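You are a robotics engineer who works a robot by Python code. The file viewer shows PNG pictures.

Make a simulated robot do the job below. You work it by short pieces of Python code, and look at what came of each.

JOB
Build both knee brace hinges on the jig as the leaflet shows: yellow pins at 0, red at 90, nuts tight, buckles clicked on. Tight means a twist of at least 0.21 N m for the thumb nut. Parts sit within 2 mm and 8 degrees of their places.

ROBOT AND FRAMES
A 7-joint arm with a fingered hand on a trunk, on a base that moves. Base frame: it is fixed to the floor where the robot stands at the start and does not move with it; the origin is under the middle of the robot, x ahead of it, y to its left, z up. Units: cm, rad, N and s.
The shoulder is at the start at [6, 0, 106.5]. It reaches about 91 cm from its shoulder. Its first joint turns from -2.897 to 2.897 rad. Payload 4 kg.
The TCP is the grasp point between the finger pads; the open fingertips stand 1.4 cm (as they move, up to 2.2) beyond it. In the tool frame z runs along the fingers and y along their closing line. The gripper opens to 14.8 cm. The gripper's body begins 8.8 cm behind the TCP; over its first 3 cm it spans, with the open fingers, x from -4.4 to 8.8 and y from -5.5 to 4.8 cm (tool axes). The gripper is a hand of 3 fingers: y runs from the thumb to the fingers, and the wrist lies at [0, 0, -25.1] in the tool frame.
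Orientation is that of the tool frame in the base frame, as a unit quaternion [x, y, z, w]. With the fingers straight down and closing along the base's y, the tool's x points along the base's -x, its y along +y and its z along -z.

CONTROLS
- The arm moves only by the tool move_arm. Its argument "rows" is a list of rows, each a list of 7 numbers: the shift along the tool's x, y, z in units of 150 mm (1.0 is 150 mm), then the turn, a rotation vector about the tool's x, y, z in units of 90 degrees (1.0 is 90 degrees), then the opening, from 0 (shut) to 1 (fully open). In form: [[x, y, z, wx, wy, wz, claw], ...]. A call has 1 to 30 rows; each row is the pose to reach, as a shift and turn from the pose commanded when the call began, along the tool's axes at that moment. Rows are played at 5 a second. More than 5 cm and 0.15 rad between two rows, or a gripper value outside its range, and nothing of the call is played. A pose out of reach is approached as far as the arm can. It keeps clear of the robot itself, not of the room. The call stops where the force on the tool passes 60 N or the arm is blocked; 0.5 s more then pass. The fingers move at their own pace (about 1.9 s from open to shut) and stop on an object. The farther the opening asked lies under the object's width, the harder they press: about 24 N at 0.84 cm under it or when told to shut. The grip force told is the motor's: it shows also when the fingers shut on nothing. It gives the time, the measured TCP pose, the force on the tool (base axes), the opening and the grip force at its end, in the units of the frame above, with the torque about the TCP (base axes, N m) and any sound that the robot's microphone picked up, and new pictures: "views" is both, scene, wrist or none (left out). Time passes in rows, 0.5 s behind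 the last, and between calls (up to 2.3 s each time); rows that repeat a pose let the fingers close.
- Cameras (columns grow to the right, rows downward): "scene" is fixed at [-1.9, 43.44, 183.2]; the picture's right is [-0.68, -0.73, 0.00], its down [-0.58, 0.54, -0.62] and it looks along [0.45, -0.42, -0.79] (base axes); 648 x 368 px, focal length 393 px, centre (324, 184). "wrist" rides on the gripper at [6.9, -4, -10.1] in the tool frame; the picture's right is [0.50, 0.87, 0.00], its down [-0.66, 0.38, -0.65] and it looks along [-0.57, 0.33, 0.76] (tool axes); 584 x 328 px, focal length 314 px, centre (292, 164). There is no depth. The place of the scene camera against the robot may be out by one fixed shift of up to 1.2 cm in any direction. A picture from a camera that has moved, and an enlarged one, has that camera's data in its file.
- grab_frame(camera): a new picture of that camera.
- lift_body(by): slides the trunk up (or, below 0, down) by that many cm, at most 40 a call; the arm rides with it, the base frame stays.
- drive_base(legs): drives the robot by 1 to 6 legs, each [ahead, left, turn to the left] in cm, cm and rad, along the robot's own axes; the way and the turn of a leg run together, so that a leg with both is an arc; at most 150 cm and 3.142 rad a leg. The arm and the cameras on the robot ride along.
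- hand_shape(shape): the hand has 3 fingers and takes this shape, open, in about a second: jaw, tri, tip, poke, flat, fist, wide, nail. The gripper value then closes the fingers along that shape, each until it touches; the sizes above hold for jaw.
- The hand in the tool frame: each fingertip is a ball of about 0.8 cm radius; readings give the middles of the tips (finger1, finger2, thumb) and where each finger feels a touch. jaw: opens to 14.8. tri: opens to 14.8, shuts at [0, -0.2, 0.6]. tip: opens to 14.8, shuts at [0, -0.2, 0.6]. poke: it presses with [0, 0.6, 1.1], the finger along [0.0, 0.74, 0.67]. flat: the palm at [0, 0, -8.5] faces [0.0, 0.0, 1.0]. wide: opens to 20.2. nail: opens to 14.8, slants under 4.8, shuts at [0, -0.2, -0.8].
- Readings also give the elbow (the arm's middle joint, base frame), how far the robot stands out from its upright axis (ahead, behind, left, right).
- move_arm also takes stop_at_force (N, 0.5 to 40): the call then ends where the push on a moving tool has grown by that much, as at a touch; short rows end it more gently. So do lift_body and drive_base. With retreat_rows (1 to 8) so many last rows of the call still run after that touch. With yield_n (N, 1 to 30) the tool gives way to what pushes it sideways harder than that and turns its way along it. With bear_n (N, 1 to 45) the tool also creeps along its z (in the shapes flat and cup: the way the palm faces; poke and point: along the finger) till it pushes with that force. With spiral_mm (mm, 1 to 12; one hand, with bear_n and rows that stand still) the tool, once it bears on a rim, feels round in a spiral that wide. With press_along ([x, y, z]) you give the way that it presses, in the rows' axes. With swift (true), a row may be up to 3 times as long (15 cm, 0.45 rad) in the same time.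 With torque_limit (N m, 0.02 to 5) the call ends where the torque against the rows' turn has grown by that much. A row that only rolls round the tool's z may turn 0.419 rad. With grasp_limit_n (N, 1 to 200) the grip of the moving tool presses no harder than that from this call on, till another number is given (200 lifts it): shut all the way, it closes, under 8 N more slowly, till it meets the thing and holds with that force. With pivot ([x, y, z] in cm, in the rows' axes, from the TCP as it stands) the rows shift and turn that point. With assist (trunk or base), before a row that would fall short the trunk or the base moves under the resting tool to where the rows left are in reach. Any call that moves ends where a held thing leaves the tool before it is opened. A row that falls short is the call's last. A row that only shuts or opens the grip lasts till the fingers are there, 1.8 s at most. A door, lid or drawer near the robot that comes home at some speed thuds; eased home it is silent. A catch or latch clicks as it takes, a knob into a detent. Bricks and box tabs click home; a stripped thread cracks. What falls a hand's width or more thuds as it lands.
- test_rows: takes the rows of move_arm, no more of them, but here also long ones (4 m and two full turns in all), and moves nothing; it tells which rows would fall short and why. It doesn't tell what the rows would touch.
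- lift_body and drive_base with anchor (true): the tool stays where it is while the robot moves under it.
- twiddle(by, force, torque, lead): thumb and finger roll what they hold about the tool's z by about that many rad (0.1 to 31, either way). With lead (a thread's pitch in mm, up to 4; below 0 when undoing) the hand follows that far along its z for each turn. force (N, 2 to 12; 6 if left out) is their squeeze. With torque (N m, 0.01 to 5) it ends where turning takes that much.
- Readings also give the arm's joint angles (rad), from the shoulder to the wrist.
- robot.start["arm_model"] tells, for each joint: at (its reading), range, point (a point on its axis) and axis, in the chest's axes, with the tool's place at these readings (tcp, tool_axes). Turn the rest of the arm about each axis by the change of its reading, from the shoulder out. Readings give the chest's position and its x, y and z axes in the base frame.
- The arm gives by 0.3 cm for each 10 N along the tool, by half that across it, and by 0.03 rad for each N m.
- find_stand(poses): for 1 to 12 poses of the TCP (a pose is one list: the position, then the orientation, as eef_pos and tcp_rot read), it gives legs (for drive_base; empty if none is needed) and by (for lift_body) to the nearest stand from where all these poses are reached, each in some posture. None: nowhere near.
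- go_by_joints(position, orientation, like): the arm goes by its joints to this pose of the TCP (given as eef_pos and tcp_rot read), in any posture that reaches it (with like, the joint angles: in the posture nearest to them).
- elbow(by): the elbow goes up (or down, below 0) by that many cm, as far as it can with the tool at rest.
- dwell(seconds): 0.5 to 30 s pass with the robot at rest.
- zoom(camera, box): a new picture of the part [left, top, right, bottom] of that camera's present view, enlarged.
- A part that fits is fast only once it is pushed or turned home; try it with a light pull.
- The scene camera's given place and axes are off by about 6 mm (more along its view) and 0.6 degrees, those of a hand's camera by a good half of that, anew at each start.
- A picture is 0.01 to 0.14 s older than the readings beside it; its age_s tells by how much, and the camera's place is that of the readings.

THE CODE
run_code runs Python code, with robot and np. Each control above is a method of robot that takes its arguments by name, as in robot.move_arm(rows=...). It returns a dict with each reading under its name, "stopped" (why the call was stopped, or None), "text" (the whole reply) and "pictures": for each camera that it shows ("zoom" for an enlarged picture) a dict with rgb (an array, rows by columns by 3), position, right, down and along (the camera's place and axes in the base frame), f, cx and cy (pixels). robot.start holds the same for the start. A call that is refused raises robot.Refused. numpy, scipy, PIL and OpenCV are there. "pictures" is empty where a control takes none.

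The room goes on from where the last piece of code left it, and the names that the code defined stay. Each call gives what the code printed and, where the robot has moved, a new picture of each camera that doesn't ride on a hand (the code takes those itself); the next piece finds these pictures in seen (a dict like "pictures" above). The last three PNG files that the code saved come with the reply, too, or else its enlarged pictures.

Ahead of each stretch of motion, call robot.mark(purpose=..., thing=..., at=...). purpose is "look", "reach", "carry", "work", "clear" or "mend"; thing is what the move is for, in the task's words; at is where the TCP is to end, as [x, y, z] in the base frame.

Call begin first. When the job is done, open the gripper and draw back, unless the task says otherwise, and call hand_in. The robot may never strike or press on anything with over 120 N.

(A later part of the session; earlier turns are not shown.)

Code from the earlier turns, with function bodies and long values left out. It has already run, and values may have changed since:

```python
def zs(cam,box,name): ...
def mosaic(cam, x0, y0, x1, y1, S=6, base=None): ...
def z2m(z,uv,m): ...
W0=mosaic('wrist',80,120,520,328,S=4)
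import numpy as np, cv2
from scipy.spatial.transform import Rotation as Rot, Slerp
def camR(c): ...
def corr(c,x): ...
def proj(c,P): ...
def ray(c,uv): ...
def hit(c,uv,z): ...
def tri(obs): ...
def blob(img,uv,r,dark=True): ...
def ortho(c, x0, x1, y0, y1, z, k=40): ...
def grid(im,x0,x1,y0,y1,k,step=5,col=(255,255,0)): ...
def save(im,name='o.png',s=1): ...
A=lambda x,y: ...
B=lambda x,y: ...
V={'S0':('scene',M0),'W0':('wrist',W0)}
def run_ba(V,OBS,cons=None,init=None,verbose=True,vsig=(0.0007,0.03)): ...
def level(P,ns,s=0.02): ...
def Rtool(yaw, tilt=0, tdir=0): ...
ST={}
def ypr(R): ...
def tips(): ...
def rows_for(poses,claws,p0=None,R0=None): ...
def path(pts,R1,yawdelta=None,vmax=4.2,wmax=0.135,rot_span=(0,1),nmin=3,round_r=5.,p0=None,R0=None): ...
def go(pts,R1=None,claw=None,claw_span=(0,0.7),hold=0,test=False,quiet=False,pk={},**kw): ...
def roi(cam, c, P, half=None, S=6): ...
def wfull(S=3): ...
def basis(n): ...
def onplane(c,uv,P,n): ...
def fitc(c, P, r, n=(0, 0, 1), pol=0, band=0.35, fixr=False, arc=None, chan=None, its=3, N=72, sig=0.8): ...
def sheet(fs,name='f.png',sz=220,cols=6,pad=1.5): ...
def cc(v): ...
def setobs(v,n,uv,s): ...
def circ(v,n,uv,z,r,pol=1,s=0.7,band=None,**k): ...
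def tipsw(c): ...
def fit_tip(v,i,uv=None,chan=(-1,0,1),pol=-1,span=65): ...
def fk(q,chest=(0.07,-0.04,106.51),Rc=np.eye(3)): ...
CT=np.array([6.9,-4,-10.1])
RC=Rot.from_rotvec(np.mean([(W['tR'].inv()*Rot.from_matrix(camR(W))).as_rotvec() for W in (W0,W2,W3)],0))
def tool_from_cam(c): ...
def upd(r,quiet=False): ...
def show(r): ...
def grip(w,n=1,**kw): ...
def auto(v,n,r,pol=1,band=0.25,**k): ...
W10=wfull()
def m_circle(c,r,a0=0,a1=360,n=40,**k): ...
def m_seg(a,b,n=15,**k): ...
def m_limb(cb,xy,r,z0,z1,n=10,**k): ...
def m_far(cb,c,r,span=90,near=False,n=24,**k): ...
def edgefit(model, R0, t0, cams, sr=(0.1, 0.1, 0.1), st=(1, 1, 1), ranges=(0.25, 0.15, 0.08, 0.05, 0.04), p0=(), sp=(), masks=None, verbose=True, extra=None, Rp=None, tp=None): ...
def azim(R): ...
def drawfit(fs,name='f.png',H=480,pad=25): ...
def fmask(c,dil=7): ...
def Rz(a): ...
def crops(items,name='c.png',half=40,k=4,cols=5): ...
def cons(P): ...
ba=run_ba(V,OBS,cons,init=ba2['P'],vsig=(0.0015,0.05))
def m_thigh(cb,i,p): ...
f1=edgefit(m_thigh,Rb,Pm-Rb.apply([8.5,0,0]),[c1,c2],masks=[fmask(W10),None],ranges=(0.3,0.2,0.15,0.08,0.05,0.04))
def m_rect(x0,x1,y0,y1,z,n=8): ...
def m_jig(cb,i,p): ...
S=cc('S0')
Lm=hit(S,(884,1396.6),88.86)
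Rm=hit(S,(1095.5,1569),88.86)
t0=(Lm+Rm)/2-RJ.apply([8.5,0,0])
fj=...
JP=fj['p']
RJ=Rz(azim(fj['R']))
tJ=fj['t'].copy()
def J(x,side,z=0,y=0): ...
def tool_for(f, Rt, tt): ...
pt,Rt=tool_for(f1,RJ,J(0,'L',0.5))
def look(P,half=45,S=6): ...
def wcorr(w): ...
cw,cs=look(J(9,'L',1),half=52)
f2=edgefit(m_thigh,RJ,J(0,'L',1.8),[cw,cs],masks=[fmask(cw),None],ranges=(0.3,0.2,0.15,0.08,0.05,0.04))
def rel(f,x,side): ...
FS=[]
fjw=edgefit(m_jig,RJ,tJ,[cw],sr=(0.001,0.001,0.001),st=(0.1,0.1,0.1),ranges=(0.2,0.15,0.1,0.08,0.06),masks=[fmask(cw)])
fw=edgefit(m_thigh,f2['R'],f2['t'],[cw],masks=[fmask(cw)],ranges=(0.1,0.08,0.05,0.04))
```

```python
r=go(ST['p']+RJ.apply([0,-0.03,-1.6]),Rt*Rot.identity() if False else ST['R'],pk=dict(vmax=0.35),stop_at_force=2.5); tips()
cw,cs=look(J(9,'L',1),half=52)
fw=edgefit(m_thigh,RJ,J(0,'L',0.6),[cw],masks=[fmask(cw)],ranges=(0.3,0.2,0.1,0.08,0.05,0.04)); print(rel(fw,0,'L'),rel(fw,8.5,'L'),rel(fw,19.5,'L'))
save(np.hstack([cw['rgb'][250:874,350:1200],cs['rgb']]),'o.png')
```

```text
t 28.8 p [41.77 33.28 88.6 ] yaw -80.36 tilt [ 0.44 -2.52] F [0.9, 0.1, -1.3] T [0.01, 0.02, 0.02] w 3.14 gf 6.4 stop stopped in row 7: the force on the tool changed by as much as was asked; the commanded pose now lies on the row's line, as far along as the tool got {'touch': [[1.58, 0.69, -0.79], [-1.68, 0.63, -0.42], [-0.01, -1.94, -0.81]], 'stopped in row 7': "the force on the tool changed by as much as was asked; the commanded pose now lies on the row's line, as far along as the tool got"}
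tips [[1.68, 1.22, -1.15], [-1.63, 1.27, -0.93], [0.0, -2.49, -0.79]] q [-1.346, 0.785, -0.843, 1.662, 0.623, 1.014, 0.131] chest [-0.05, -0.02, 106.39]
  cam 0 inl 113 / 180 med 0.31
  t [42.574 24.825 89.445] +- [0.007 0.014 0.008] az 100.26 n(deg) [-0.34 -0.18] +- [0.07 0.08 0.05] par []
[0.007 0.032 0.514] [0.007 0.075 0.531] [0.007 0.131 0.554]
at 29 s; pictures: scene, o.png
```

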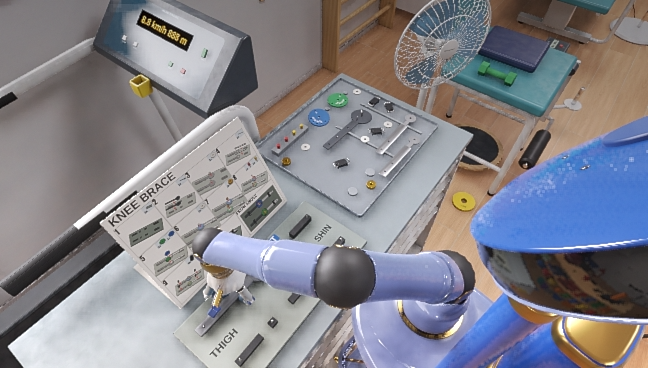

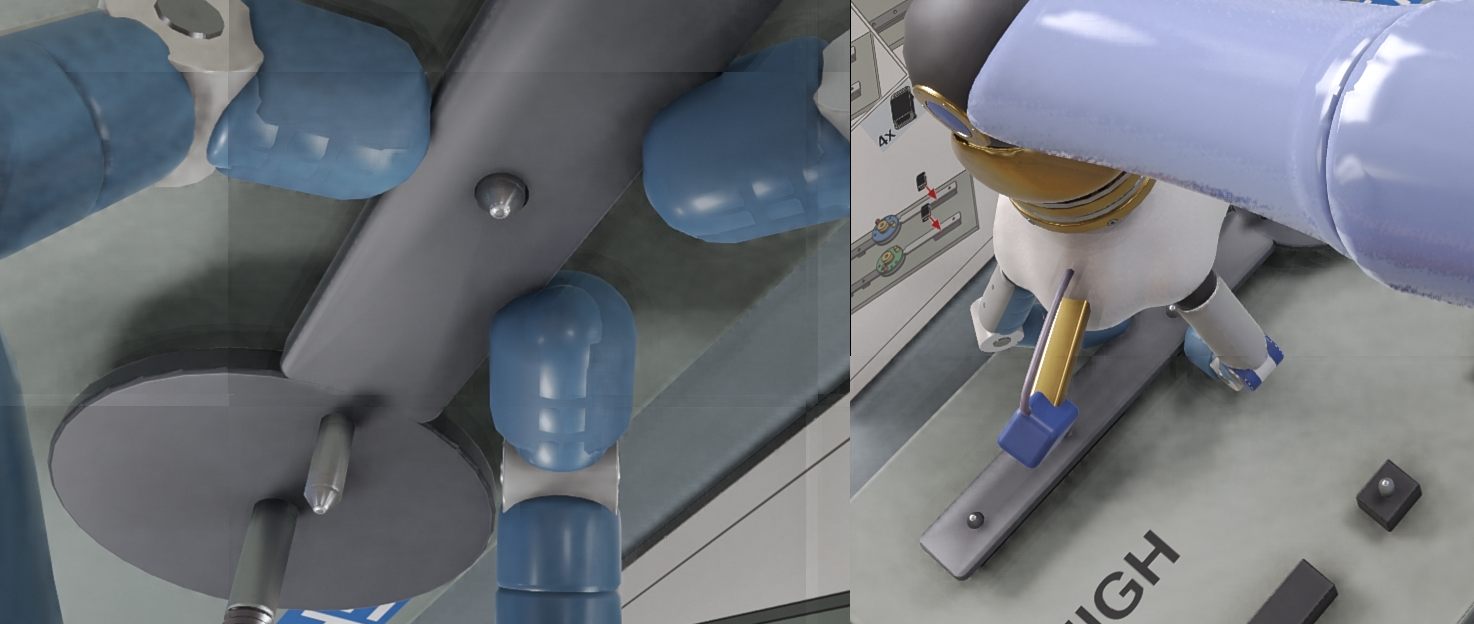

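```python
S=cc('S0'); Pm,Pe=ba['P']['tBm'],ba['P']['tBe']; ex=(Pe-Pm)/np.linalg.norm(Pe-Pm); ey=np.cross([0,0,1],ex); ey/=np.linalg.norm(ey)
R0=Rot.from_matrix(np.array([ex,ey,np.cross(ex,ey)]).T)
fB=edgefit(m_thigh,R0,Pm-8.5*ex,[S,cc('W0')],masks=[None,fmask(W0)],st=(0.1,0.1,0.1),sr=(0.03,0.03,0.03))
print(Pm,Pe)
FLIP=Rot.from_euler('x',180,degrees=True)   # tool x along the bar, z down
def bar_grip(f,x,dz): 
    R=f['R']*FLIP; return f['t']+f['R'].apply([x,0,0])+R.apply([0,0.68,dz]),R
pg,Rgb=bar_grip(fB,8.2,0.85); print(pg,ypr(Rgb))
th=0.175; bxy=np.array([5.62,-20.33,0]); Rb_=Rz(np.degrees(th))
hov=Rb_.inv().apply(pg+[0,0,9]-bxy); print(hov)
robot.mark(purpose='clear',thing='thigh bar',at=list(ST['p']+[0,0,7]))
r=upd(robot.move_arm(rows=[[0,0,0,0,0,0,4.8/14.8]])); ST['claw']=4.8/14.8
robot.mark(purpose='reach',thing='second thigh bar',at=list(pg))
p=ST['p']
r=go([p+[0,0,8],[42,5,98],hov],Rb_.inv()*Rgb,pk=dict(round_r=6,rot_span=(0.1,0.9)))
r=upd(robot.drive_base(legs=[[3.88,-20.69,0.172]])); print(r['robot x, y, heading'],r['stands out']); tips()
print({k:v for k,v in r['pictures']['scene'].items() if k!='rgb'})
cw,cs=look(pg,half=45); save(cw['rgb'],'w.png',0.7)
```

```text
cam 0 inl 148 / 180 med 0.41
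  cam 1 inl 61 / 180 med 0.45
  t [ 67.242 -39.071  87.117] +- [0.015 0.011 0.017] az 99.57 n(deg) [ 0.05 -3.72] +- [0.09 0.29 0.08] par []
[ 65.828 -30.681  87.68 ] [ 63.996 -19.845  88.372]
[ 66.552 -30.834  86.802] (np.float64(-80.47), array([-0.05,  3.72]))
[ 58.172 -20.952  95.802]
t 29.8 p [41.74 33.13 88.51] yaw -80.32 tilt [ 0.46 -2.49] F [0.6, 0.7, -0.1] T [-0.03, -0.03, 0.03] w 4.85 gf 0.0 stop None {'mean force': [0.23, 0.14, -0.3]}
t 33.8 p [ 57.71 -20.96  96.  ] yaw -90.74 tilt [0.61 3.38] F [-0.3, 0.2, -0.2] T [-0.02, 0.02, -0.02] w 4.85 gf 0.1 stop None 
t 35.7 p [ 66.01 -31.12  95.97] yaw -81.09 tilt [0.2  3.43] F [-0.4, 0.0, 0.1] T [0.02, 0.01, 0.0] w 4.85 gf 0.1 stop None 
[5.89, -20.21, 0.171] [62.7, 31.2, 32.4, 31.8]
tips [[2.8, 1.63, -0.8], [-2.75, 1.6, -0.75], [0.01, -3.2, -0.78]] q [-0.056, 0.864, -0.873, 1.243, 0.698, 1.346, -0.791] chest [5.76, -20.15, 106.35]
{'position': array([ -1.9 ,  43.44, 183.2 ]), 'right': array([-0.68 , -0.733,  0.   ]), 'down': array([-0.577,  0.535, -0.617]), 'along': array([ 0.453, -0.42 , -0.787]), 'f': 393.1, 'cx': 324.0, 'cy': 184.0, 'age_s': 0.091}
at 36 s; pictures: scene, w.png
```

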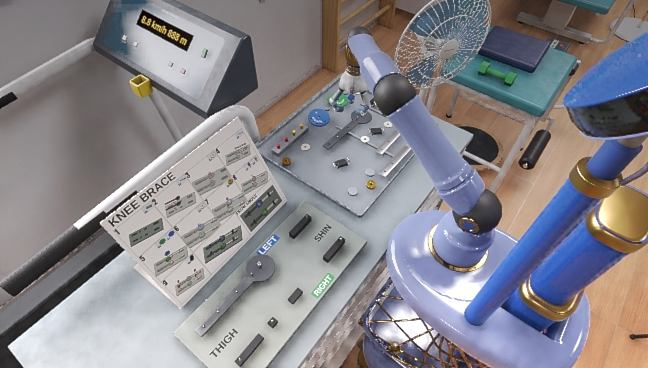

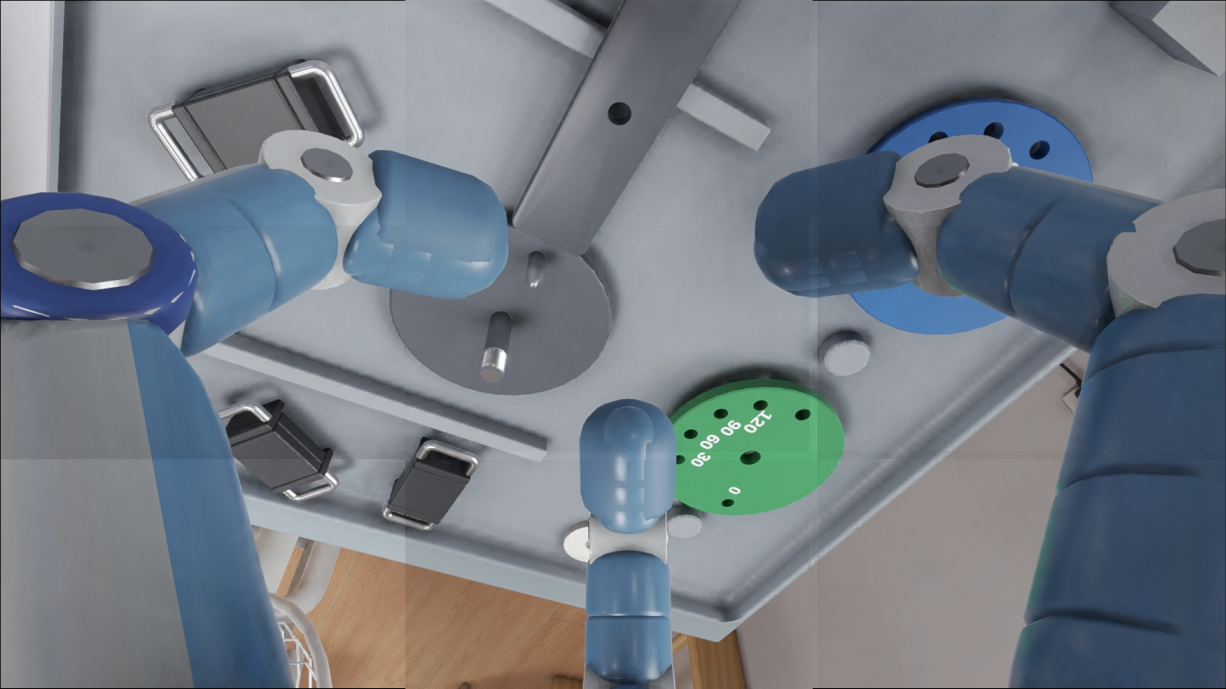

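```python
W11=ST['w_raw']; V['W11']=('wrist',W11)
fw=edgefit(m_thigh,fB['R'],fB['t'],[cw],masks=[fmask(cw)],sr=(0.003,0.003,0.01),ranges=(0.5,0.3,0.2,0.1,0.06,0.04)); print('shift',fw['t']-fB['t'])
inb=lambda f,P:f['R'].inv().apply(P-f['t'])
for uv in ((692,83),(678,103),(770,129),(758,151),(608,30),(592,58),(488,0),(560,0)):
    print(uv,inb(fw,hit(cw,np.array(uv)/0.7,87.25)))
save(grid(ortho(cw,59,73,-37,-24,87.25,60),59,73,-37,-24,60,1),'o.png')
```

```text
cam 0 inl 113 / 180 med 0.30
  t [ 67.207 -38.901  87.207] +- [0.008 0.012 0.019] az 99.63 n(deg) [ 0.2  -3.71] +- [0.11 0.12 0.06] par []
shift [-0.035  0.169  0.09 ]
(692, 83) [10.075 -1.492 -0.618]
(678, 103) [ 9.419 -1.443 -0.575]
(770, 129) [10.064 -4.258 -0.638]
(758, 151) [ 9.352 -4.349 -0.593]
(608, 30) [10.161  1.251 -0.604]
(592, 58) [ 9.333  1.295 -0.55 ]
(488, 0) [ 9.317  4.324 -0.526]
(560, 0) [10.201  2.692 -0.595]
at 36 s; pictures: o.png
```

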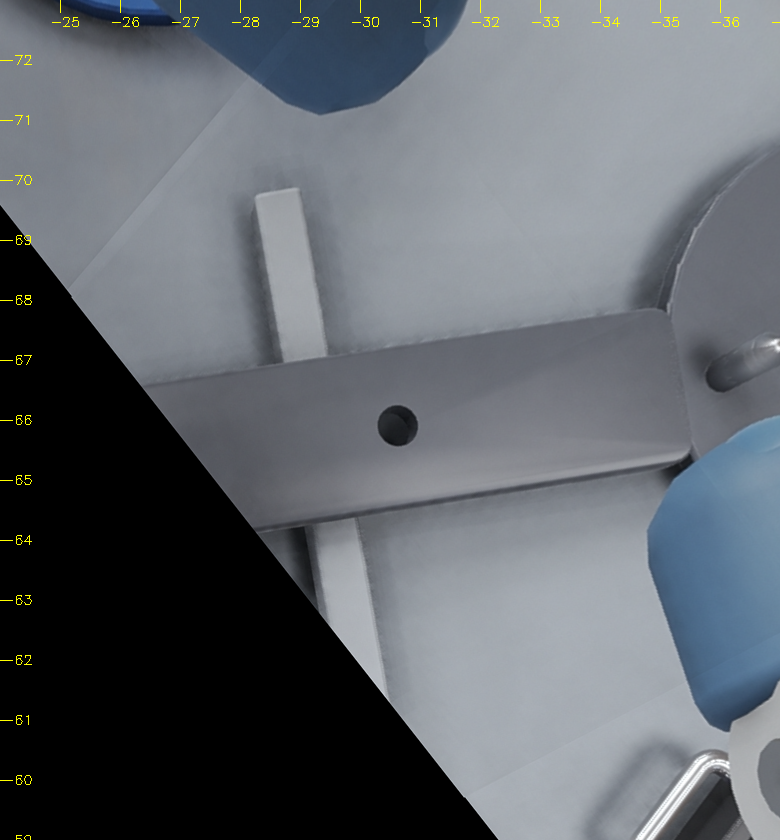

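```python
fB2=dict(R=fB['R'],t=fB['t']+(fw['t']-fB['t'])*0.7)
Rgb=fB2['R']*FLIP*Rot.from_rotvec([8,0,0],degrees=True)
pg=fB2['t']+fB2['R'].apply([9.45,-0.66,-0.05])+Rgb.apply([0,0,0.78]); print(pg,ypr(Rgb))
r=go(pg+[0,0,1.6],Rgb,pk=dict(vmax=2.5)); tips()
cw,cs=look(pg,half=40)
fw=edgefit(m_thigh,fB2['R'],fB2['t'],[cw],masks=[fmask(cw)],sr=(0.003,0.003,0.01),ranges=(0.3,0.2,0.1,0.06,0.04)); print('shift',fw['t']-fB['t'])
print('tips in bar',inb(fw,tipsw(cw)))
save(cw['rgb'],'w.png',0.5)
```

```text
[ 66.193 -29.508  86.972] (np.float64(-79.95), array([-7.91,  2.37]))
t 37.2 p [ 66.19 -29.44  88.51] yaw -80.15 tilt [-7.72  2.09] F [0.1, 0.0, -0.2] T [0.02, -0.03, -0.01] w 4.85 gf 0.1 stop None 
tips [[2.8, 1.63, -0.8], [-2.75, 1.6, -0.75], [0.01, -3.2, -0.78]] q [-0.033, 1.037, -0.806, 1.141, 0.675, 1.37, -0.724] chest [5.69, -20.14, 106.34]
  cam 0 inl 110 / 180 med 0.36
  t [ 67.241 -38.913  87.286] +- [0.006 0.015 0.013] az 99.61 n(deg) [ 0.41 -3.66] +- [0.08 0.09 0.04] par []
shift [-0.001  0.157  0.169]
tips in bar [[12.374 -2.283  1.169]
 [ 6.824 -2.228  1.155]
 [ 9.603  2.518  1.795]]
at 37 s; pictures: scene, w.png
```

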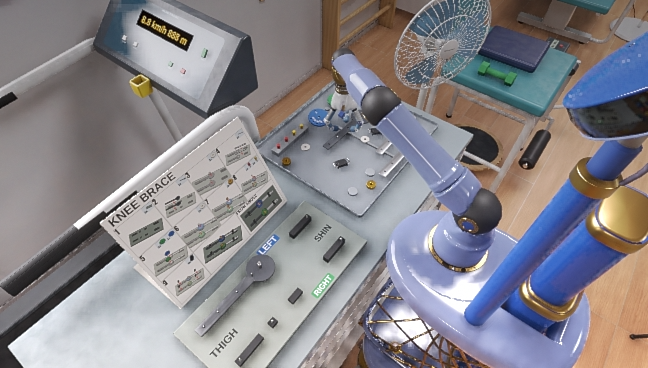

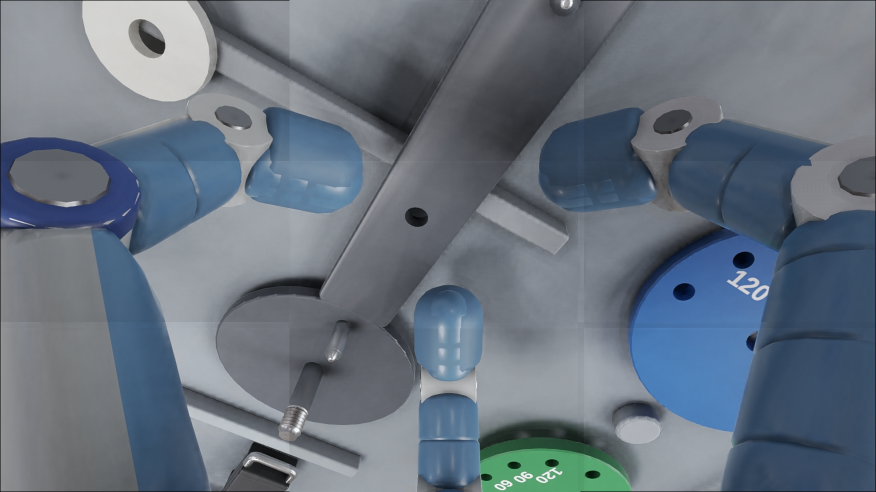

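```python
def close_to(w0,w1,lim,n=4,hold=2,sh=(0,0,0),**kw):
    s=np.array(sh)/15
    rows=[[*s,0,0,0,w/14.8] for w in list(np.linspace(w0,w1,n+1)[1:])+[w1]*hold]
    r=upd(robot.move_arm(rows=rows,grasp_limit_n=lim,**kw)); ST['claw']=w1/14.8; tips(); return r
r=go(ST['p']+[0.0,-0.05,-1.43],ST['R'],pk=dict(vmax=0.6),stop_at_force=2.0); tips()
if not r['stopped'] and 'touch' not in r:
    r=close_to(4.8,2.9,10,n=5)
    cw,cs=look(pg,half=40)
    fw=edgefit(m_thigh,fw['R'],fw['t'],[cw],masks=[fmask(cw)],ranges=(0.4,0.3,0.2,0.1,0.06,0.04)); print('tips in bar',inb(fw,tipsw(cw)))
    save(cw['rgb'],'w.png',0.5)
```

```text
t 38.5 p [ 66.22 -29.57  87.08] yaw -79.97 tilt [-8.13  2.51] F [-0.2, -1.0, -1.1] T [0.02, 0.0, 0.0] w 4.85 gf 0.2 stop None 
tips [[2.8, 1.63, -0.8], [-2.75, 1.6, -0.75], [0.01, -3.2, -0.78]] q [-0.023, 1.056, -0.792, 1.14, 0.682, 1.358, -0.728] chest [5.71, -20.16, 106.34]
t 41.0 p [ 66.2  -29.56  87.31] yaw -80.05 tilt [-8.11  2.44] F [-0.4, -1.7, 2.4] T [0.0, 0.07, 0.01] w 2.92 gf 1.9 stop None {'mean force': [-0.11, -0.24, 1.16], 'touch': [[1.64, 0.46, -0.62], [-1.55, 0.54, -0.72], [0.07, -1.95, -0.21]]}
tips [[1.5, 1.2, -1.05], [-1.79, 1.21, -0.98], [-0.01, -2.36, -0.85]] q [-0.023, 1.056, -0.794, 1.136, 0.681, 1.363, -0.726] chest [5.66, -20.15, 106.34]
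  cam 0 inl 122 / 180 med 0.35
  t [ 67.077 -39.002  87.424] +- [0.006 0.016 0.012] az 99.61 n(deg) [-4.55 -4.26] +- [0.08 0.08 0.04] par []
tips in bar [[10.925 -2.06   0.024]
 [ 7.635 -2.043 -0.064]
 [ 9.424  1.46   0.611]]
at 41 s; pictures: scene, w.png
```

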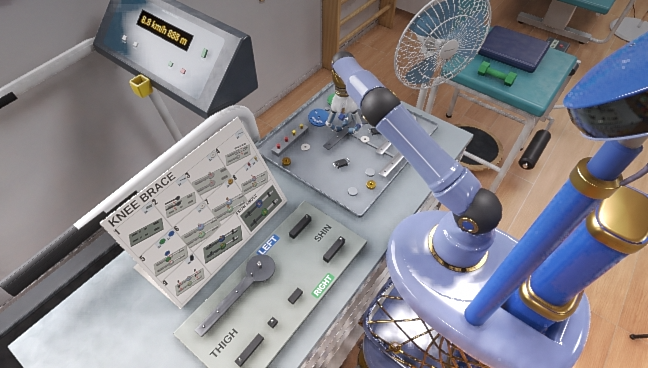

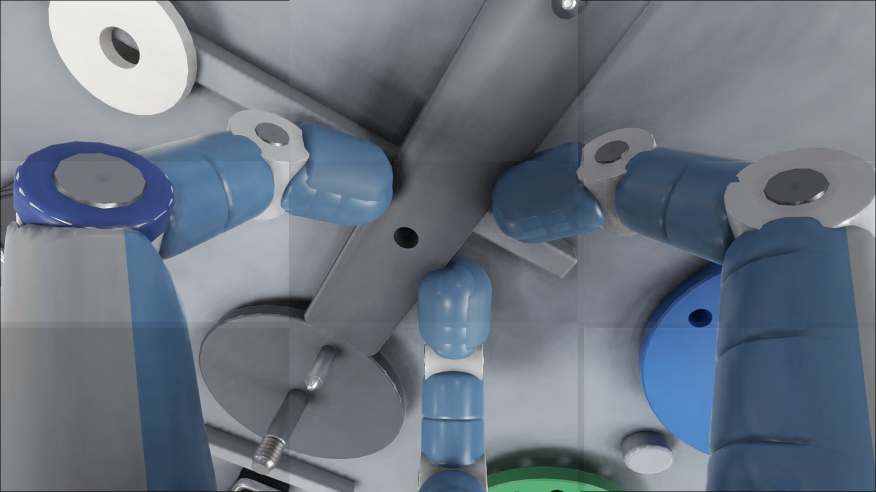

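```python
robot.mark(purpose='mend',thing='second thigh bar',at=[66.6,-30.4,86.8])
fB3=dict(R=fB['R'],t=fB['t']+[-0.05,0.12,0.1])
Rgb=fB3['R']*FLIP
pg=fB3['t']+fB3['R'].apply([8.6,-0.68,0.55])+Rgb.apply([0,0,0.78]); print(pg)
p,R=ST['p'],ST['R']
ps=[(p,R),(p+[0,0,0.15],R)]+path([(p+pg)/2+[0,0,0.25],pg],Rgb,p0=p+[0,0,0.15],nmin=4)
r=upd(robot.move_arm(rows=rows_for(ps,[4.2/14.8]+[4.8/14.8]*(len(ps)-1)))); ST['claw']=4.8/14.8; tips()
cw,cs=look(pg,half=40)
fw=edgefit(m_thigh,fB3['R'],fB3['t'],[cw],masks=[fmask(cw)],sr=(0.01,0.01,0.02),ranges=(0.4,0.3,0.2,0.1,0.06,0.04)); print('tips in bar',inb(fw,tipsw(cw)))
def m_rail(cb,i,p): return [m_seg([x,-4.1,-0.5],[x,-1.9,-0.5],10) for x in (9.35,10.15)]+[m_seg([x,1.5,-0.5],[x,6,-0.5],14) for x in (9.35,10.15)]
fr=edgefit(m_rail,fw['R'],fw['t'],[cw],masks=[fmask(cw)],sr=(0.001,0.001,0.01),st=(0.03,0.3,0.01),ranges=(0.3,0.2,0.1,0.06)); print('rail off',inb(fw,fr['t']))
drawfit([fw,fr],H=400)
```

```text
[ 66.436 -30.36   87.547]
t 43.2 p [ 66.42 -30.41  87.51] yaw -80.11 tilt [0.01 3.76] F [-0.7, 0.0, 0.2] T [0.03, 0.0, -0.01] w 4.88 gf 0.2 stop None 
tips [[2.71, 1.56, -0.76], [-2.88, 1.67, -0.81], [-0.01, -3.18, -0.76]] q [-0.047, 0.972, -0.799, 1.314, 0.764, 1.187, -0.846] chest [5.68, -20.15, 106.36]
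  cam 0 inl 114 / 180 med 0.32
  t [ 67.037 -39.008  87.337] +- [0.006 0.013 0.011] az 99.78 n(deg) [ 0.55 -3.66] +- [0.08 0.08 0.05] par []
tips in bar [[11.281 -2.397  0.389]
 [ 5.692 -2.522  0.44 ]
 [ 8.548  2.335  0.341]]
  cam 0 inl 22 / 48 med 0.34
  t [ 67.037 -39.048  87.337] +- [0.03  0.009 0.01 ] az 99.87 n(deg) [ 0.56 -3.66] +- [0.06 0.06 0.06] par []
rail off [-0.039  0.007  0.003]
at 43 s; pictures: scene, f.png
```

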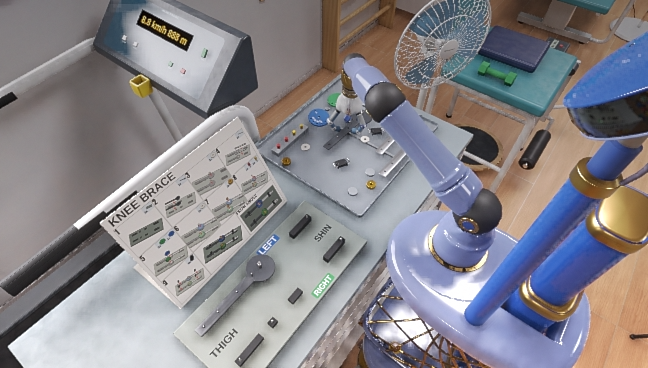

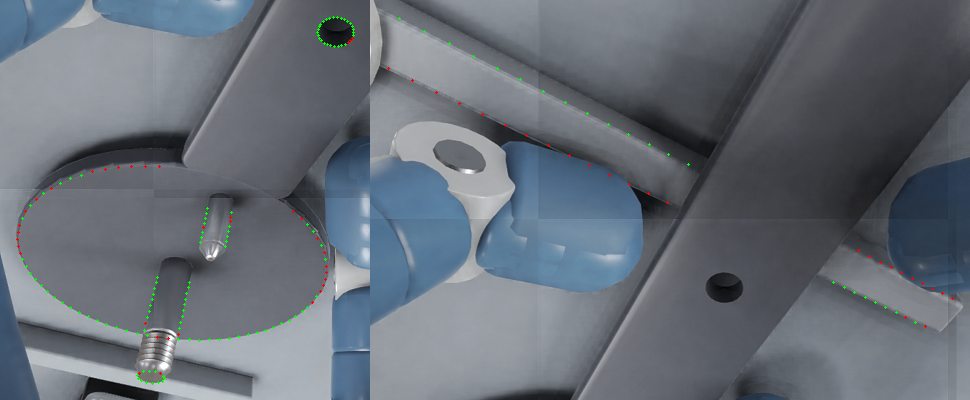

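```python
r=go(ST['p']+fw['R'].apply([0,0.2,-0.7]),ST['R'],pk=dict(vmax=0.3),stop_at_force=1.8); tips()
cw,cs=look(pg,half=40)
fw=edgefit(m_thigh,fw['R'],fw['t'],[cw],masks=[fmask(cw)],sr=(0.01,0.01,0.02),ranges=(0.3,0.2,0.1,0.06,0.04)); print('tips in bar',inb(fw,tipsw(cw)))
```

```text
t 44.6 p [ 66.24 -30.37  86.94] yaw -80.09 tilt [-0.19  3.73] F [0.4, -0.6, 0.6] T [-0.01, 0.04, 0.0] w 4.87 gf 0.0 stop stopped in row 4: the force on the tool changed by as much as was asked; the commanded pose now lies on the row's line, as far along as the tool got {'touch': [None, None, [0.62, -3.17, -0.27]], 'stopped in row 4': "the force on the tool changed by as much as was asked; the commanded pose now lies on the row's line, as far along as the tool got"}
tips [[2.71, 1.56, -0.76], [-2.88, 1.67, -0.81], [-0.01, -3.18, -0.76]] q [-0.047, 0.974, -0.796, 1.323, 0.764, 1.176, -0.85] chest [5.68, -20.15, 106.36]
  cam 0 inl 116 / 180 med 0.35
  t [ 66.992 -38.968  87.248] +- [0.007 0.017 0.013] az 99.78 n(deg) [ 0.73 -3.79] +- [0.09 0.07 0.05] par []
tips in bar [[11.281 -2.264 -0.117]
 [ 5.691 -2.388 -0.052]
 [ 8.548  2.469 -0.154]]
at 45 s; pictures: scene, 520_zoom.png, 522_zoom.png, 523_zoom.png
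```

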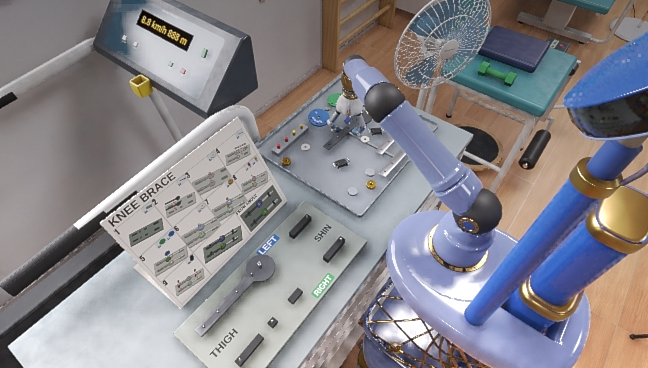

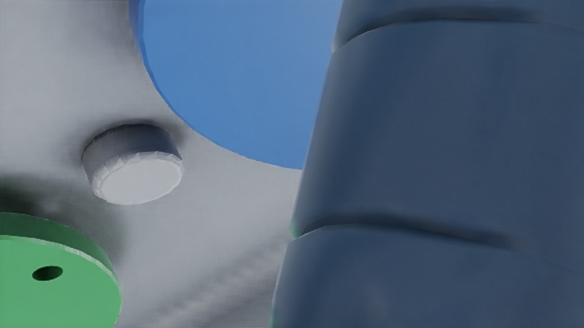

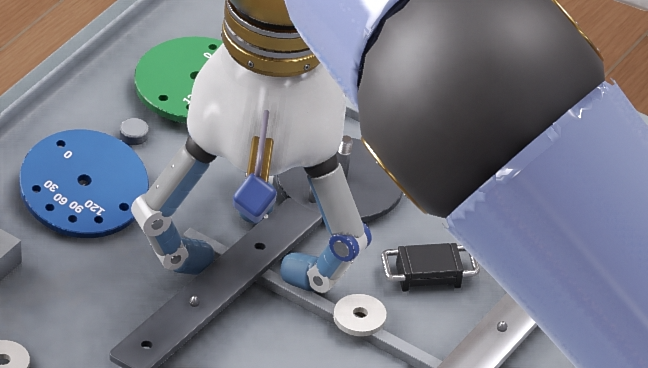

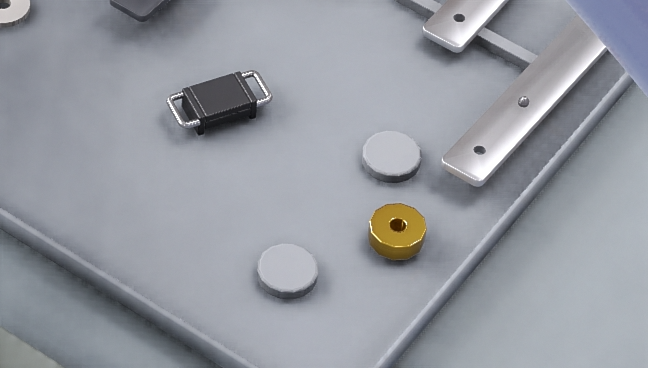

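```python
def nopic(): save(np.zeros((4,4,3),np.uint8),'n.png')
r=close_to(4.8,3.0,10,n=5,sh=(-0.14,0,0.24))
cw,cs=look(pg,half=40)
fw=edgefit(m_thigh,fw['R'],fw['t'],[cw],masks=[fmask(cw)],ranges=(0.4,0.3,0.2,0.1,0.06,0.04)); print('tips in bar',inb(fw,tipsw(cw)))
save(cw['rgb'],'w.png',0.5)
```

```text
t 46.2 p [ 66.18 -30.36  86.84] yaw -79.92 tilt [-0.06  3.7 ] F [-0.6, 4.1, 2.6] T [0.01, -0.01, 0.08] w 3.33 gf 10.3 stop None {'mean force': [-0.11, 2.4, 1.69], 'touch': [[1.71, 1.11, -0.43], [-1.73, 0.65, -0.88], [0.11, -2.11, -0.76]]}
tips [[2.15, 1.16, -0.89], [-1.71, 1.21, -1.1], [-0.01, -2.52, -0.86]] q [-0.045, 0.976, -0.792, 1.325, 0.766, 1.173, -0.855] chest [5.67, -20.11, 106.36]
  cam 0 inl 106 / 180 med 0.35
  t [ 66.839 -38.814  87.306] +- [0.009 0.019 0.016] az 99.96 n(deg) [ 0.85 -4.  ] +- [0.1  0.1  0.05] par []
tips in bar [[10.548 -1.957 -0.177]
 [ 6.69  -2.015  0.063]
 [ 8.378  1.717 -0.237]]
at 46 s; pictures: scene, w.png
```

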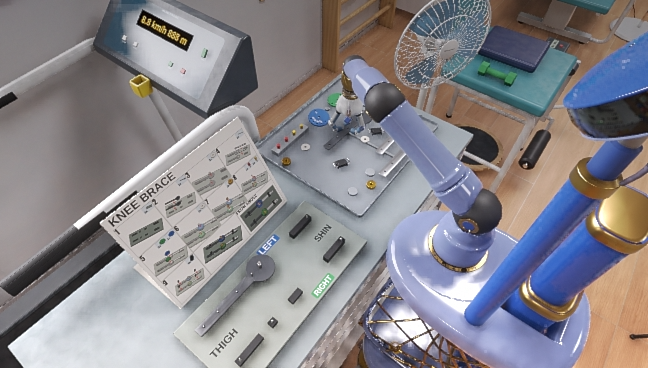

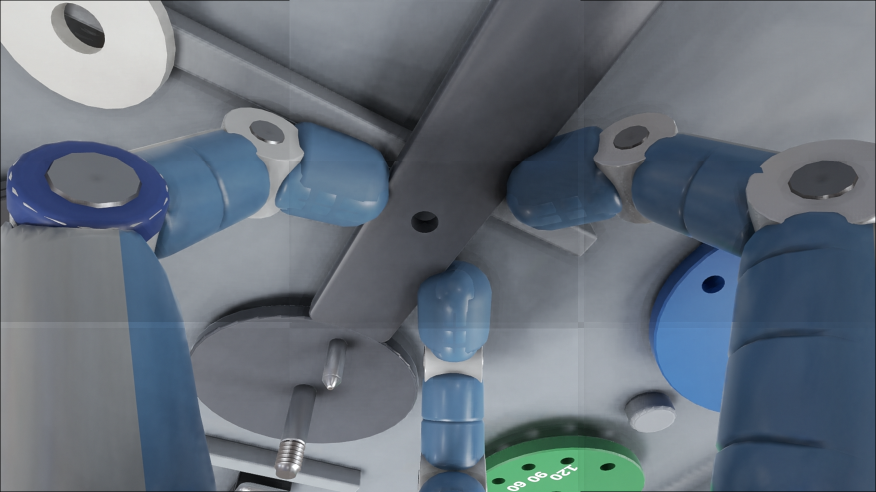

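```python
robot.mark(purpose='carry',thing='second thigh bar',at=list(J(8.5,'R',-0.3)))
p=ST['p'].copy()
r=upd(robot.move_arm(rows=rows_for([(p+[0,0.05,z],ST['R']) for z in (0.3,0.7,1.3,2.1,3.0)],[ST['claw']]*5))); tips()
def carry_fit(f,p0,R0):
    dR=ST['R']*R0.inv(); return dR*f['R'],ST['p']+dR.apply(f['t']-p0)
Rn,tn=carry_fit(fw,cw['tp'],cw['tR'])
cw,cs=look(pg,half=40)
fw=edgefit(m_thigh,Rn,tn,[cw],masks=[fmask(cw)],ranges=(0.6,0.4,0.3,0.2,0.1,0.06,0.04)); print('tips in bar',inb(fw,tipsw(cw)))
drawfit(fw,H=400)
```

```text
t 47.7 p [ 66.3  -30.48  89.66] yaw -80.07 tilt [-0.03  3.68] F [0.6, 0.1, -1.0] T [0.0, 0.02, -0.03] w 3.11 gf 0.0 stop None 
tips [[1.88, 1.27, -0.87], [-1.96, 1.11, -0.88], [-0.01, -2.52, -0.86]] q [-0.049, 0.934, -0.808, 1.306, 0.735, 1.222, -0.829] chest [5.7, -20.15, 106.36]
  cam 0 inl 22 / 180 med 0.95
  t [ 66.644 -38.562  90.386] +- [0.013 0.028 0.018] az 97.82 n(deg) [ 4.77 -5.7 ] +- [0.17 0.18 0.1 ] par []
tips in bar [[ 9.887 -2.001 -0.68 ]
 [ 6.049 -1.972 -0.492]
 [ 7.857  1.71  -0.881]]
at 48 s; pictures: scene, f.png
```

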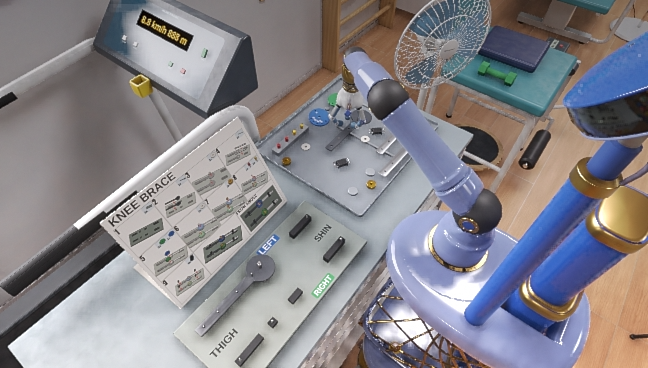

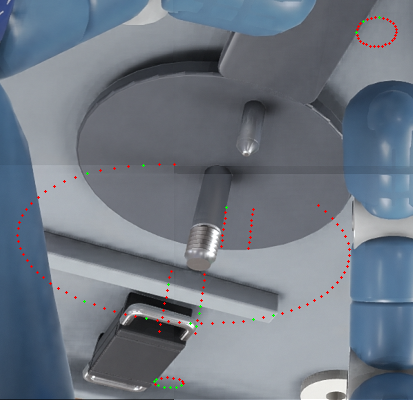

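```python
f=edgefit(m_thigh,fB['R'],fB['t']+[-0.3,0.25,0.1],[cw],masks=[fmask(cw)],sr=(0.01,0.01,0.03),ranges=(0.6,0.4,0.3,0.2,0.1,0.06,0.04))
fs=edgefit(m_thigh,fB['R'],fB['t']+[-0.3,0.15,0],[cs],sr=(0.002,0.002,0.03),st=(1,1,0.01),ranges=(0.5,0.3,0.2,0.1,0.06))
drawfit([f,fs],H=400)
print(f['t']+f['R'].apply([8.5,0,0]),fs['t']+fs['R'].apply([8.5,0,0]))
fr=edgefit(m_rail,fB['R'],fB['t']+[0,0.1,0.1],[cw],masks=[fmask(cw)],sr=(0.001,0.001,0.01),st=(0.03,0.3,0.01),ranges=(0.3,0.2,0.1,0.06)); print('rail',inb(f,fr['t']))
```

```text
cam 0 inl 113 / 180 med 0.30
  t [ 67.077 -38.917  87.25 ] +- [0.007 0.014 0.013] az 102.71 n(deg) [ 0.57 -3.7 ] +- [0.09 0.09 0.05] par []
  cam 0 inl 62 / 180 med 0.85
  t [ 66.975 -38.926  87.117] +- [0.02  0.021 0.01 ] az 100.26 n(deg) [ 0.09 -3.77] +- [0.1  0.11 0.11] par []
[ 65.21  -30.643  87.804] [ 65.464 -30.58   87.67 ]
  cam 0 inl 13 / 48 med 0.21
  t [ 67.242 -39.036  87.217] +- [0.03  0.012 0.01 ] az 100.02 n(deg) [ 0.08 -3.72] +- [0.06 0.06 0.12] par []
rail [-0.155 -0.135 -0.024]
at 48 s; pictures: f.png
```

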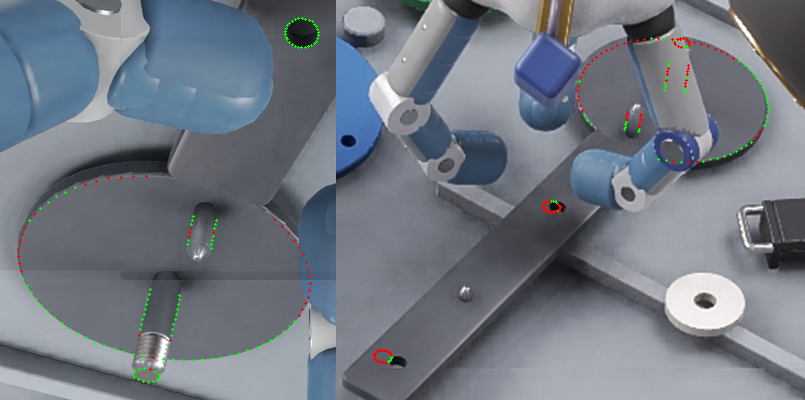

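```python
fs=edgefit(m_thigh,f['R'],f['t']+[0,-0.1,-0.13],[cs],sr=(0.002,0.002,0.03),st=(1,1,0.01),ranges=(0.3,0.2,0.1,0.06))
edge=np.array([66.24,-30.37,86.94])+Rtool(-80.09,3.73,93).apply([0.62,-3.17,-0.27]); print('rail edge',edge,RJ.inv().apply(edge-fB['t']))
tb=np.array([(f['t'][0]+fs['t'][0])/2+0.03,fs['t'][1],87.12]); Rbar=Rz(azim(f['R'])-azim(fB['R']))*fB['R']
Rgb=Rbar*FLIP
for x in (8.3,8.4,8.5,8.6):
    pg=tb+Rbar.apply([x,-0.68,-0.25])+Rgb.apply([0,0,0.78])
    T=pg+Rgb.apply([[0,-2.6,-0.78],[2.37,1.37,-0.78]]); print(x,pg,RJ.inv().apply(T-edge)[:,0])
x=8.5; pg=tb+Rbar.apply([x,-0.68,-0.27])+Rgb.apply([0,0,0.78])
nopic()
```

```text
cam 0 inl 95 / 180 med 0.69
  t [ 67.234 -39.005  87.121] +- [0.021 0.017 0.01 ] az 102.79 n(deg) [ 0.54 -3.64] +- [0.08 0.11 0.08] par []
rail edge [ 63.012 -30.323  87.225] [9.348 2.652 0.107]
8.3 [ 66.022 -30.709  86.632] [-1.075  1.475]
8.4 [ 66.    -30.612  86.638] [-0.975  1.575]
8.5 [ 65.978 -30.514  86.645] [-0.875  1.675]
8.6 [ 65.956 -30.417  86.651] [-0.776  1.774]
at 48 s; pictures: none, as the robot has not moved
```

```python
robot.mark(purpose='mend',thing='second thigh bar',at=list(pg))
r=go([pg+[0,0,1.2]],Rgb,claw=4.8/14.8,claw_span=(0,0.4),pk=dict(nmin=4))
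r=go(pg,Rgb,pk=dict(vmax=0.5),stop_at_force=1.8); tips()
cw,cs=look(pg,half=40)
fw=edgefit(m_thigh,f['R'],f['t'],[cw],masks=[fmask(cw)],sr=(0.01,0.01,0.02),ranges=(0.3,0.2,0.1,0.06,0.04)); print('tips in bar',inb(fw,tipsw(cw))); nopic()
```

```text
t 49.0 p [ 65.9  -30.45  87.74] yaw -77.73 tilt [-0.31  3.76] F [0.4, 0.3, -0.3] T [0.01, 0.02, -0.02] w 4.8 gf 0.0 stop None 
t 50.5 p [ 66.04 -30.64  86.79] yaw -77.26 tilt [-0.01  3.38] F [0.2, -0.2, -0.1] T [-0.02, 0.04, -0.02] w 4.8 gf 0.1 stop None 
tips [[2.6, 1.63, -0.8], [-2.7, 1.58, -0.81], [0.08, -3.24, -0.85]] q [-0.038, 0.96, -0.771, 1.34, 0.744, 1.15, -0.895] chest [5.69, -20.15, 106.36]
  cam 0 inl 112 / 180 med 0.32
  t [ 67.05  -38.914  87.294] +- [0.006 0.012 0.009] az 102.69 n(deg) [ 0.68 -3.76] +- [0.07 0.07 0.05] par []
tips in bar [[10.854 -2.449 -0.26 ]
 [ 5.554 -2.407 -0.203]
 [ 8.326  2.417 -0.236]]
at 50 s; pictures: scene
```

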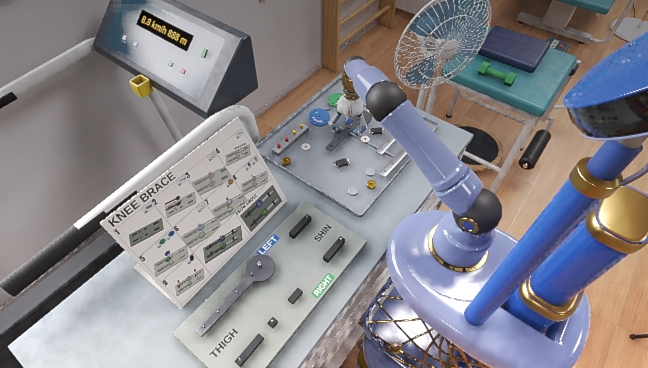

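```python
p,R=ST['p'].copy(),ST['R']; piv=p+R.apply([0,-2.6,-0.78])
ps=[];ws=[4.6,4.3,3.9,3.6,3.3,3.0]
for t,dz in zip((0.05,0.25,0.5,0.75,0.95,1),(0.6,1,1,1,1,1)):
    Q=Rz(7*t); ps.append((piv+Q.apply(p-piv)+np.array([0,0.04,-0.17])*dz,Q*R))
r=upd(robot.move_arm(rows=rows_for(ps+[ps[-1]]*5,np.array(ws+[3.0,0,0,0,0])/14.8),grasp_limit_n=14)); ST['claw']=0; tips()
cw,cs=look(pg,half=40)
piv2=fw['t']+fw['R'].apply([8.4,1.9,0])
fw=edgefit(m_thigh,Rz(7)*fw['R'],piv2+Rz(7).apply(fw['t']-piv2),[cw],masks=[fmask(cw)],ranges=(0.6,0.4,0.3,0.2,0.1,0.06,0.04)); print('tips in bar',inb(fw,tipsw(cw)))
save(cw['rgb'],'w.png',0.45)
```

```text
t 52.8 p [ 66.13 -30.24  86.58] yaw -70.49 tilt [-0.53  3.37] F [0.3, 0.9, 0.6] T [0.01, 0.07, 0.06] w 2.91 gf 14.1 stop None {'mean force': [-0.07, 0.58, 0.69], 'touch': [[1.41, 0.66, -0.86], [-1.37, 0.52, -1.06], [-0.05, -2.07, -0.96]]}
tips [[1.58, 1.1, -0.99], [-1.36, 1.02, -1.04], [0.0, -2.58, -0.88]] q [-0.031, 0.956, -0.745, 1.333, 0.716, 1.148, -0.991] chest [5.69, -20.14, 106.36]
  cam 0 inl 105 / 180 med 0.22
  t [ 67.944 -38.517  87.257] +- [0.007 0.011 0.009] az 108.27 n(deg) [-0.19 -4.14] +- [0.07 0.08 0.05] par []
tips in bar [[ 9.98  -1.917 -0.31 ]
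 [ 7.04  -1.903 -0.234]
 [ 8.318  1.728 -0.347]]
at 53 s; pictures: scene, w.png
```

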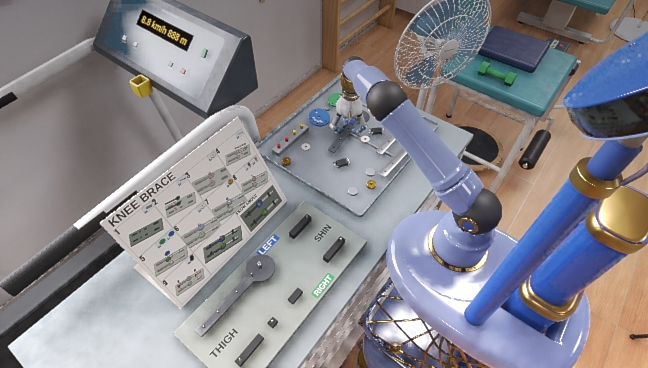

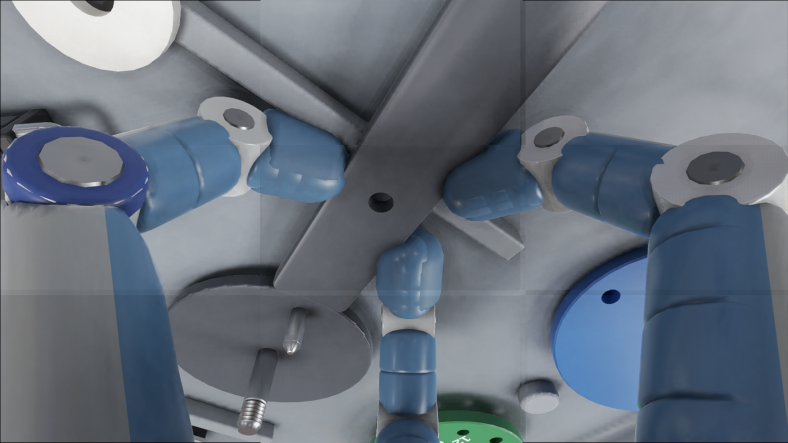

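```python
robot.mark(purpose='carry',thing='second thigh bar',at=list(J(8.5,'R',-0.3)))
def lift(zs=(0.4,1.1,2.0,3.0),**kw):
    p=ST['p'].copy(); r=upd(robot.move_arm(rows=rows_for([(p+[0,0,z],ST['R']) for z in zs],[ST['claw']]*len(zs)),**kw)); tips(); return r
r=lift()
Rn,tn=carry_fit(fw,cw['tp'],cw['tR']); cw=wcorr(wfull())
fw=edgefit(m_thigh,Rn,tn,[cw],masks=[fmask(cw)],ranges=(0.6,0.4,0.3,0.2,0.1,0.06,0.04)); print('tips in bar',inb(fw,tipsw(cw)))
ok=r['gripper_force']>8 and fw['vis'][0][2].sum()>80
if ok:
    pt,Rt=tool_for(fw,RJ,J(0,'R',0.5)); print('seat',pt,ypr(Rt))
    p0,R0=ST['p'].copy(),ST['R']
    r=go([ST['p']+[-2,1,5],[42,-8,96],pt+[1,-4,6],pt+[0,0,2.2]],Rt,pk=dict(vmax=3.8,round_r=10)); tips()
    Rn,tn=carry_fit(fw,p0,R0); cw,cs=look(J(9,'R',2),half=52)
    fw=edgefit(m_thigh,Rn,tn,[cw],masks=[fmask(cw)],ranges=(0.4,0.3,0.2,0.1,0.06,0.04)); print(rel(fw,0,'R'),rel(fw,8.5,'R'),rel(fw,19.5,'R'))
    fs=edgefit(m_thigh,fw['R'],fw['t'],[cs],sr=(0.002,0.002,0.03),st=(1,1,0.01),ranges=(0.3,0.2,0.1,0.06)); print(rel(fs,8.5,'R'),rel(fs,19.5,'R'))
    drawfit([fw,fs],H=450)
```

```text
t 54.2 p [ 65.93 -30.09  89.69] yaw -69.99 tilt [-0.45  3.55] F [-0.2, -0.5, -2.2] T [0.02, 0.0, 0.02] w 2.85 gf 13.5 stop None {'touch': [[1.57, 0.44, -1.02], [-1.43, 0.41, -0.96], [-0.01, -2.1, -0.77]]}
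tips [[1.53, 0.98, -1.09], [-1.51, 1.0, -1.0], [0.06, -2.59, -0.81]] q [-0.049, 0.916, -0.784, 1.319, 0.703, 1.21, -0.99] chest [5.7, -20.15, 106.34]
  cam 0 inl 54 / 180 med 0.48
  t [ 67.219 -37.858  90.678] +- [0.013 0.017 0.014] az 108.76 n(deg) [ 6.61 -6.24] +- [0.09 0.12 0.06] par []
tips in bar [[ 9.191 -2.286 -0.927]
 [ 6.155 -2.365 -0.767]
 [ 7.62   1.221 -1.388]]
at 54 s; pictures: scene, 635_zoom.png, 636_zoom.png, 637_zoom.png
```

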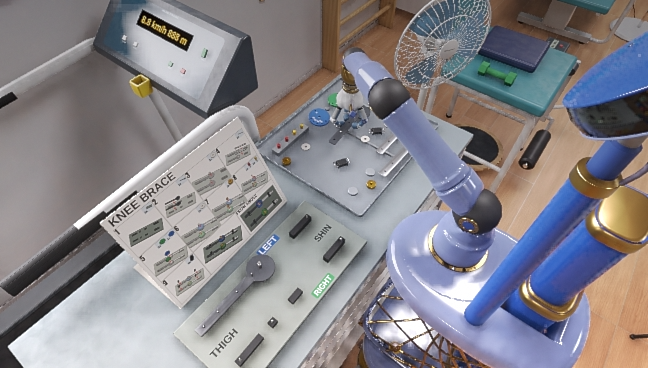

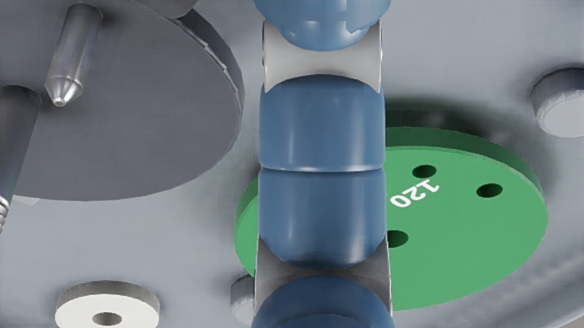

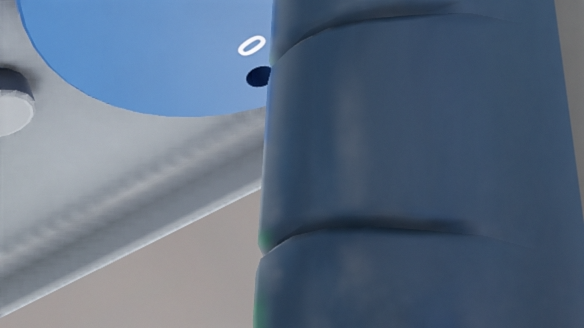

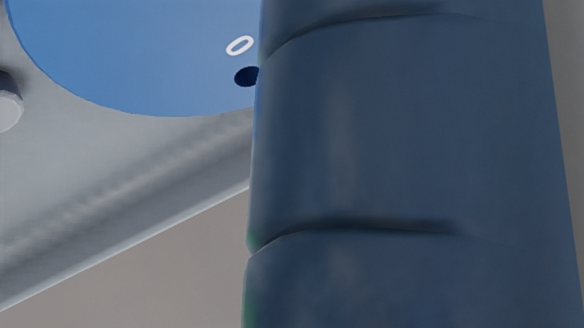

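```python
def multifit(model,R0,t0,cams,piv=(0,0,0),rots=((0,0,0),),shifts=((0,0,0),),**k):
    best=None; k.setdefault('ranges',(0.3,0.2,0.1,0.06,0.04))
    for rv in rots:
        for s in shifts:
            R=R0*Rot.from_rotvec(rv,degrees=True); t=t0+R0.apply(piv)-R.apply(piv)+s
            f=edgefit(model,R,t,cams,verbose=False,**k); f['n']=sum(v[2].sum() for v in f['vis'])
            if best is None or f['n']>best['n']: best=f
    f=best; print('  inl',[int(v[2].sum()) for v in f['vis']],'of',len(f['vis'][0][2]),'t',f['t'],'az %.2f'%azim(f['R']),'n',np.degrees(f['R'].apply([0,0,1])[:2]).round(2),'par',f['p'])
    return f
fw=multifit(m_thigh,Rn,tn,[cw],piv=(8.5,0,0),rots=[(a,b,0) for a in (-2,0,2) for b in (0,-2,-4)],masks=[fmask(cw)],st=(0.3,0.3,0.3))
print('tips in bar',inb(fw,tipsw(cw))); drawfit(fw,H=350)
```

```text
inl [96] of 180 t [ 67.717 -38.383  89.727] az 108.46 n [-0.73 -8.18] par []
tips in bar [[ 9.987 -1.845 -0.262]
 [ 6.95  -1.958 -0.142]
 [ 8.399  1.686 -0.271]]
at 54 s; pictures: f.png
```

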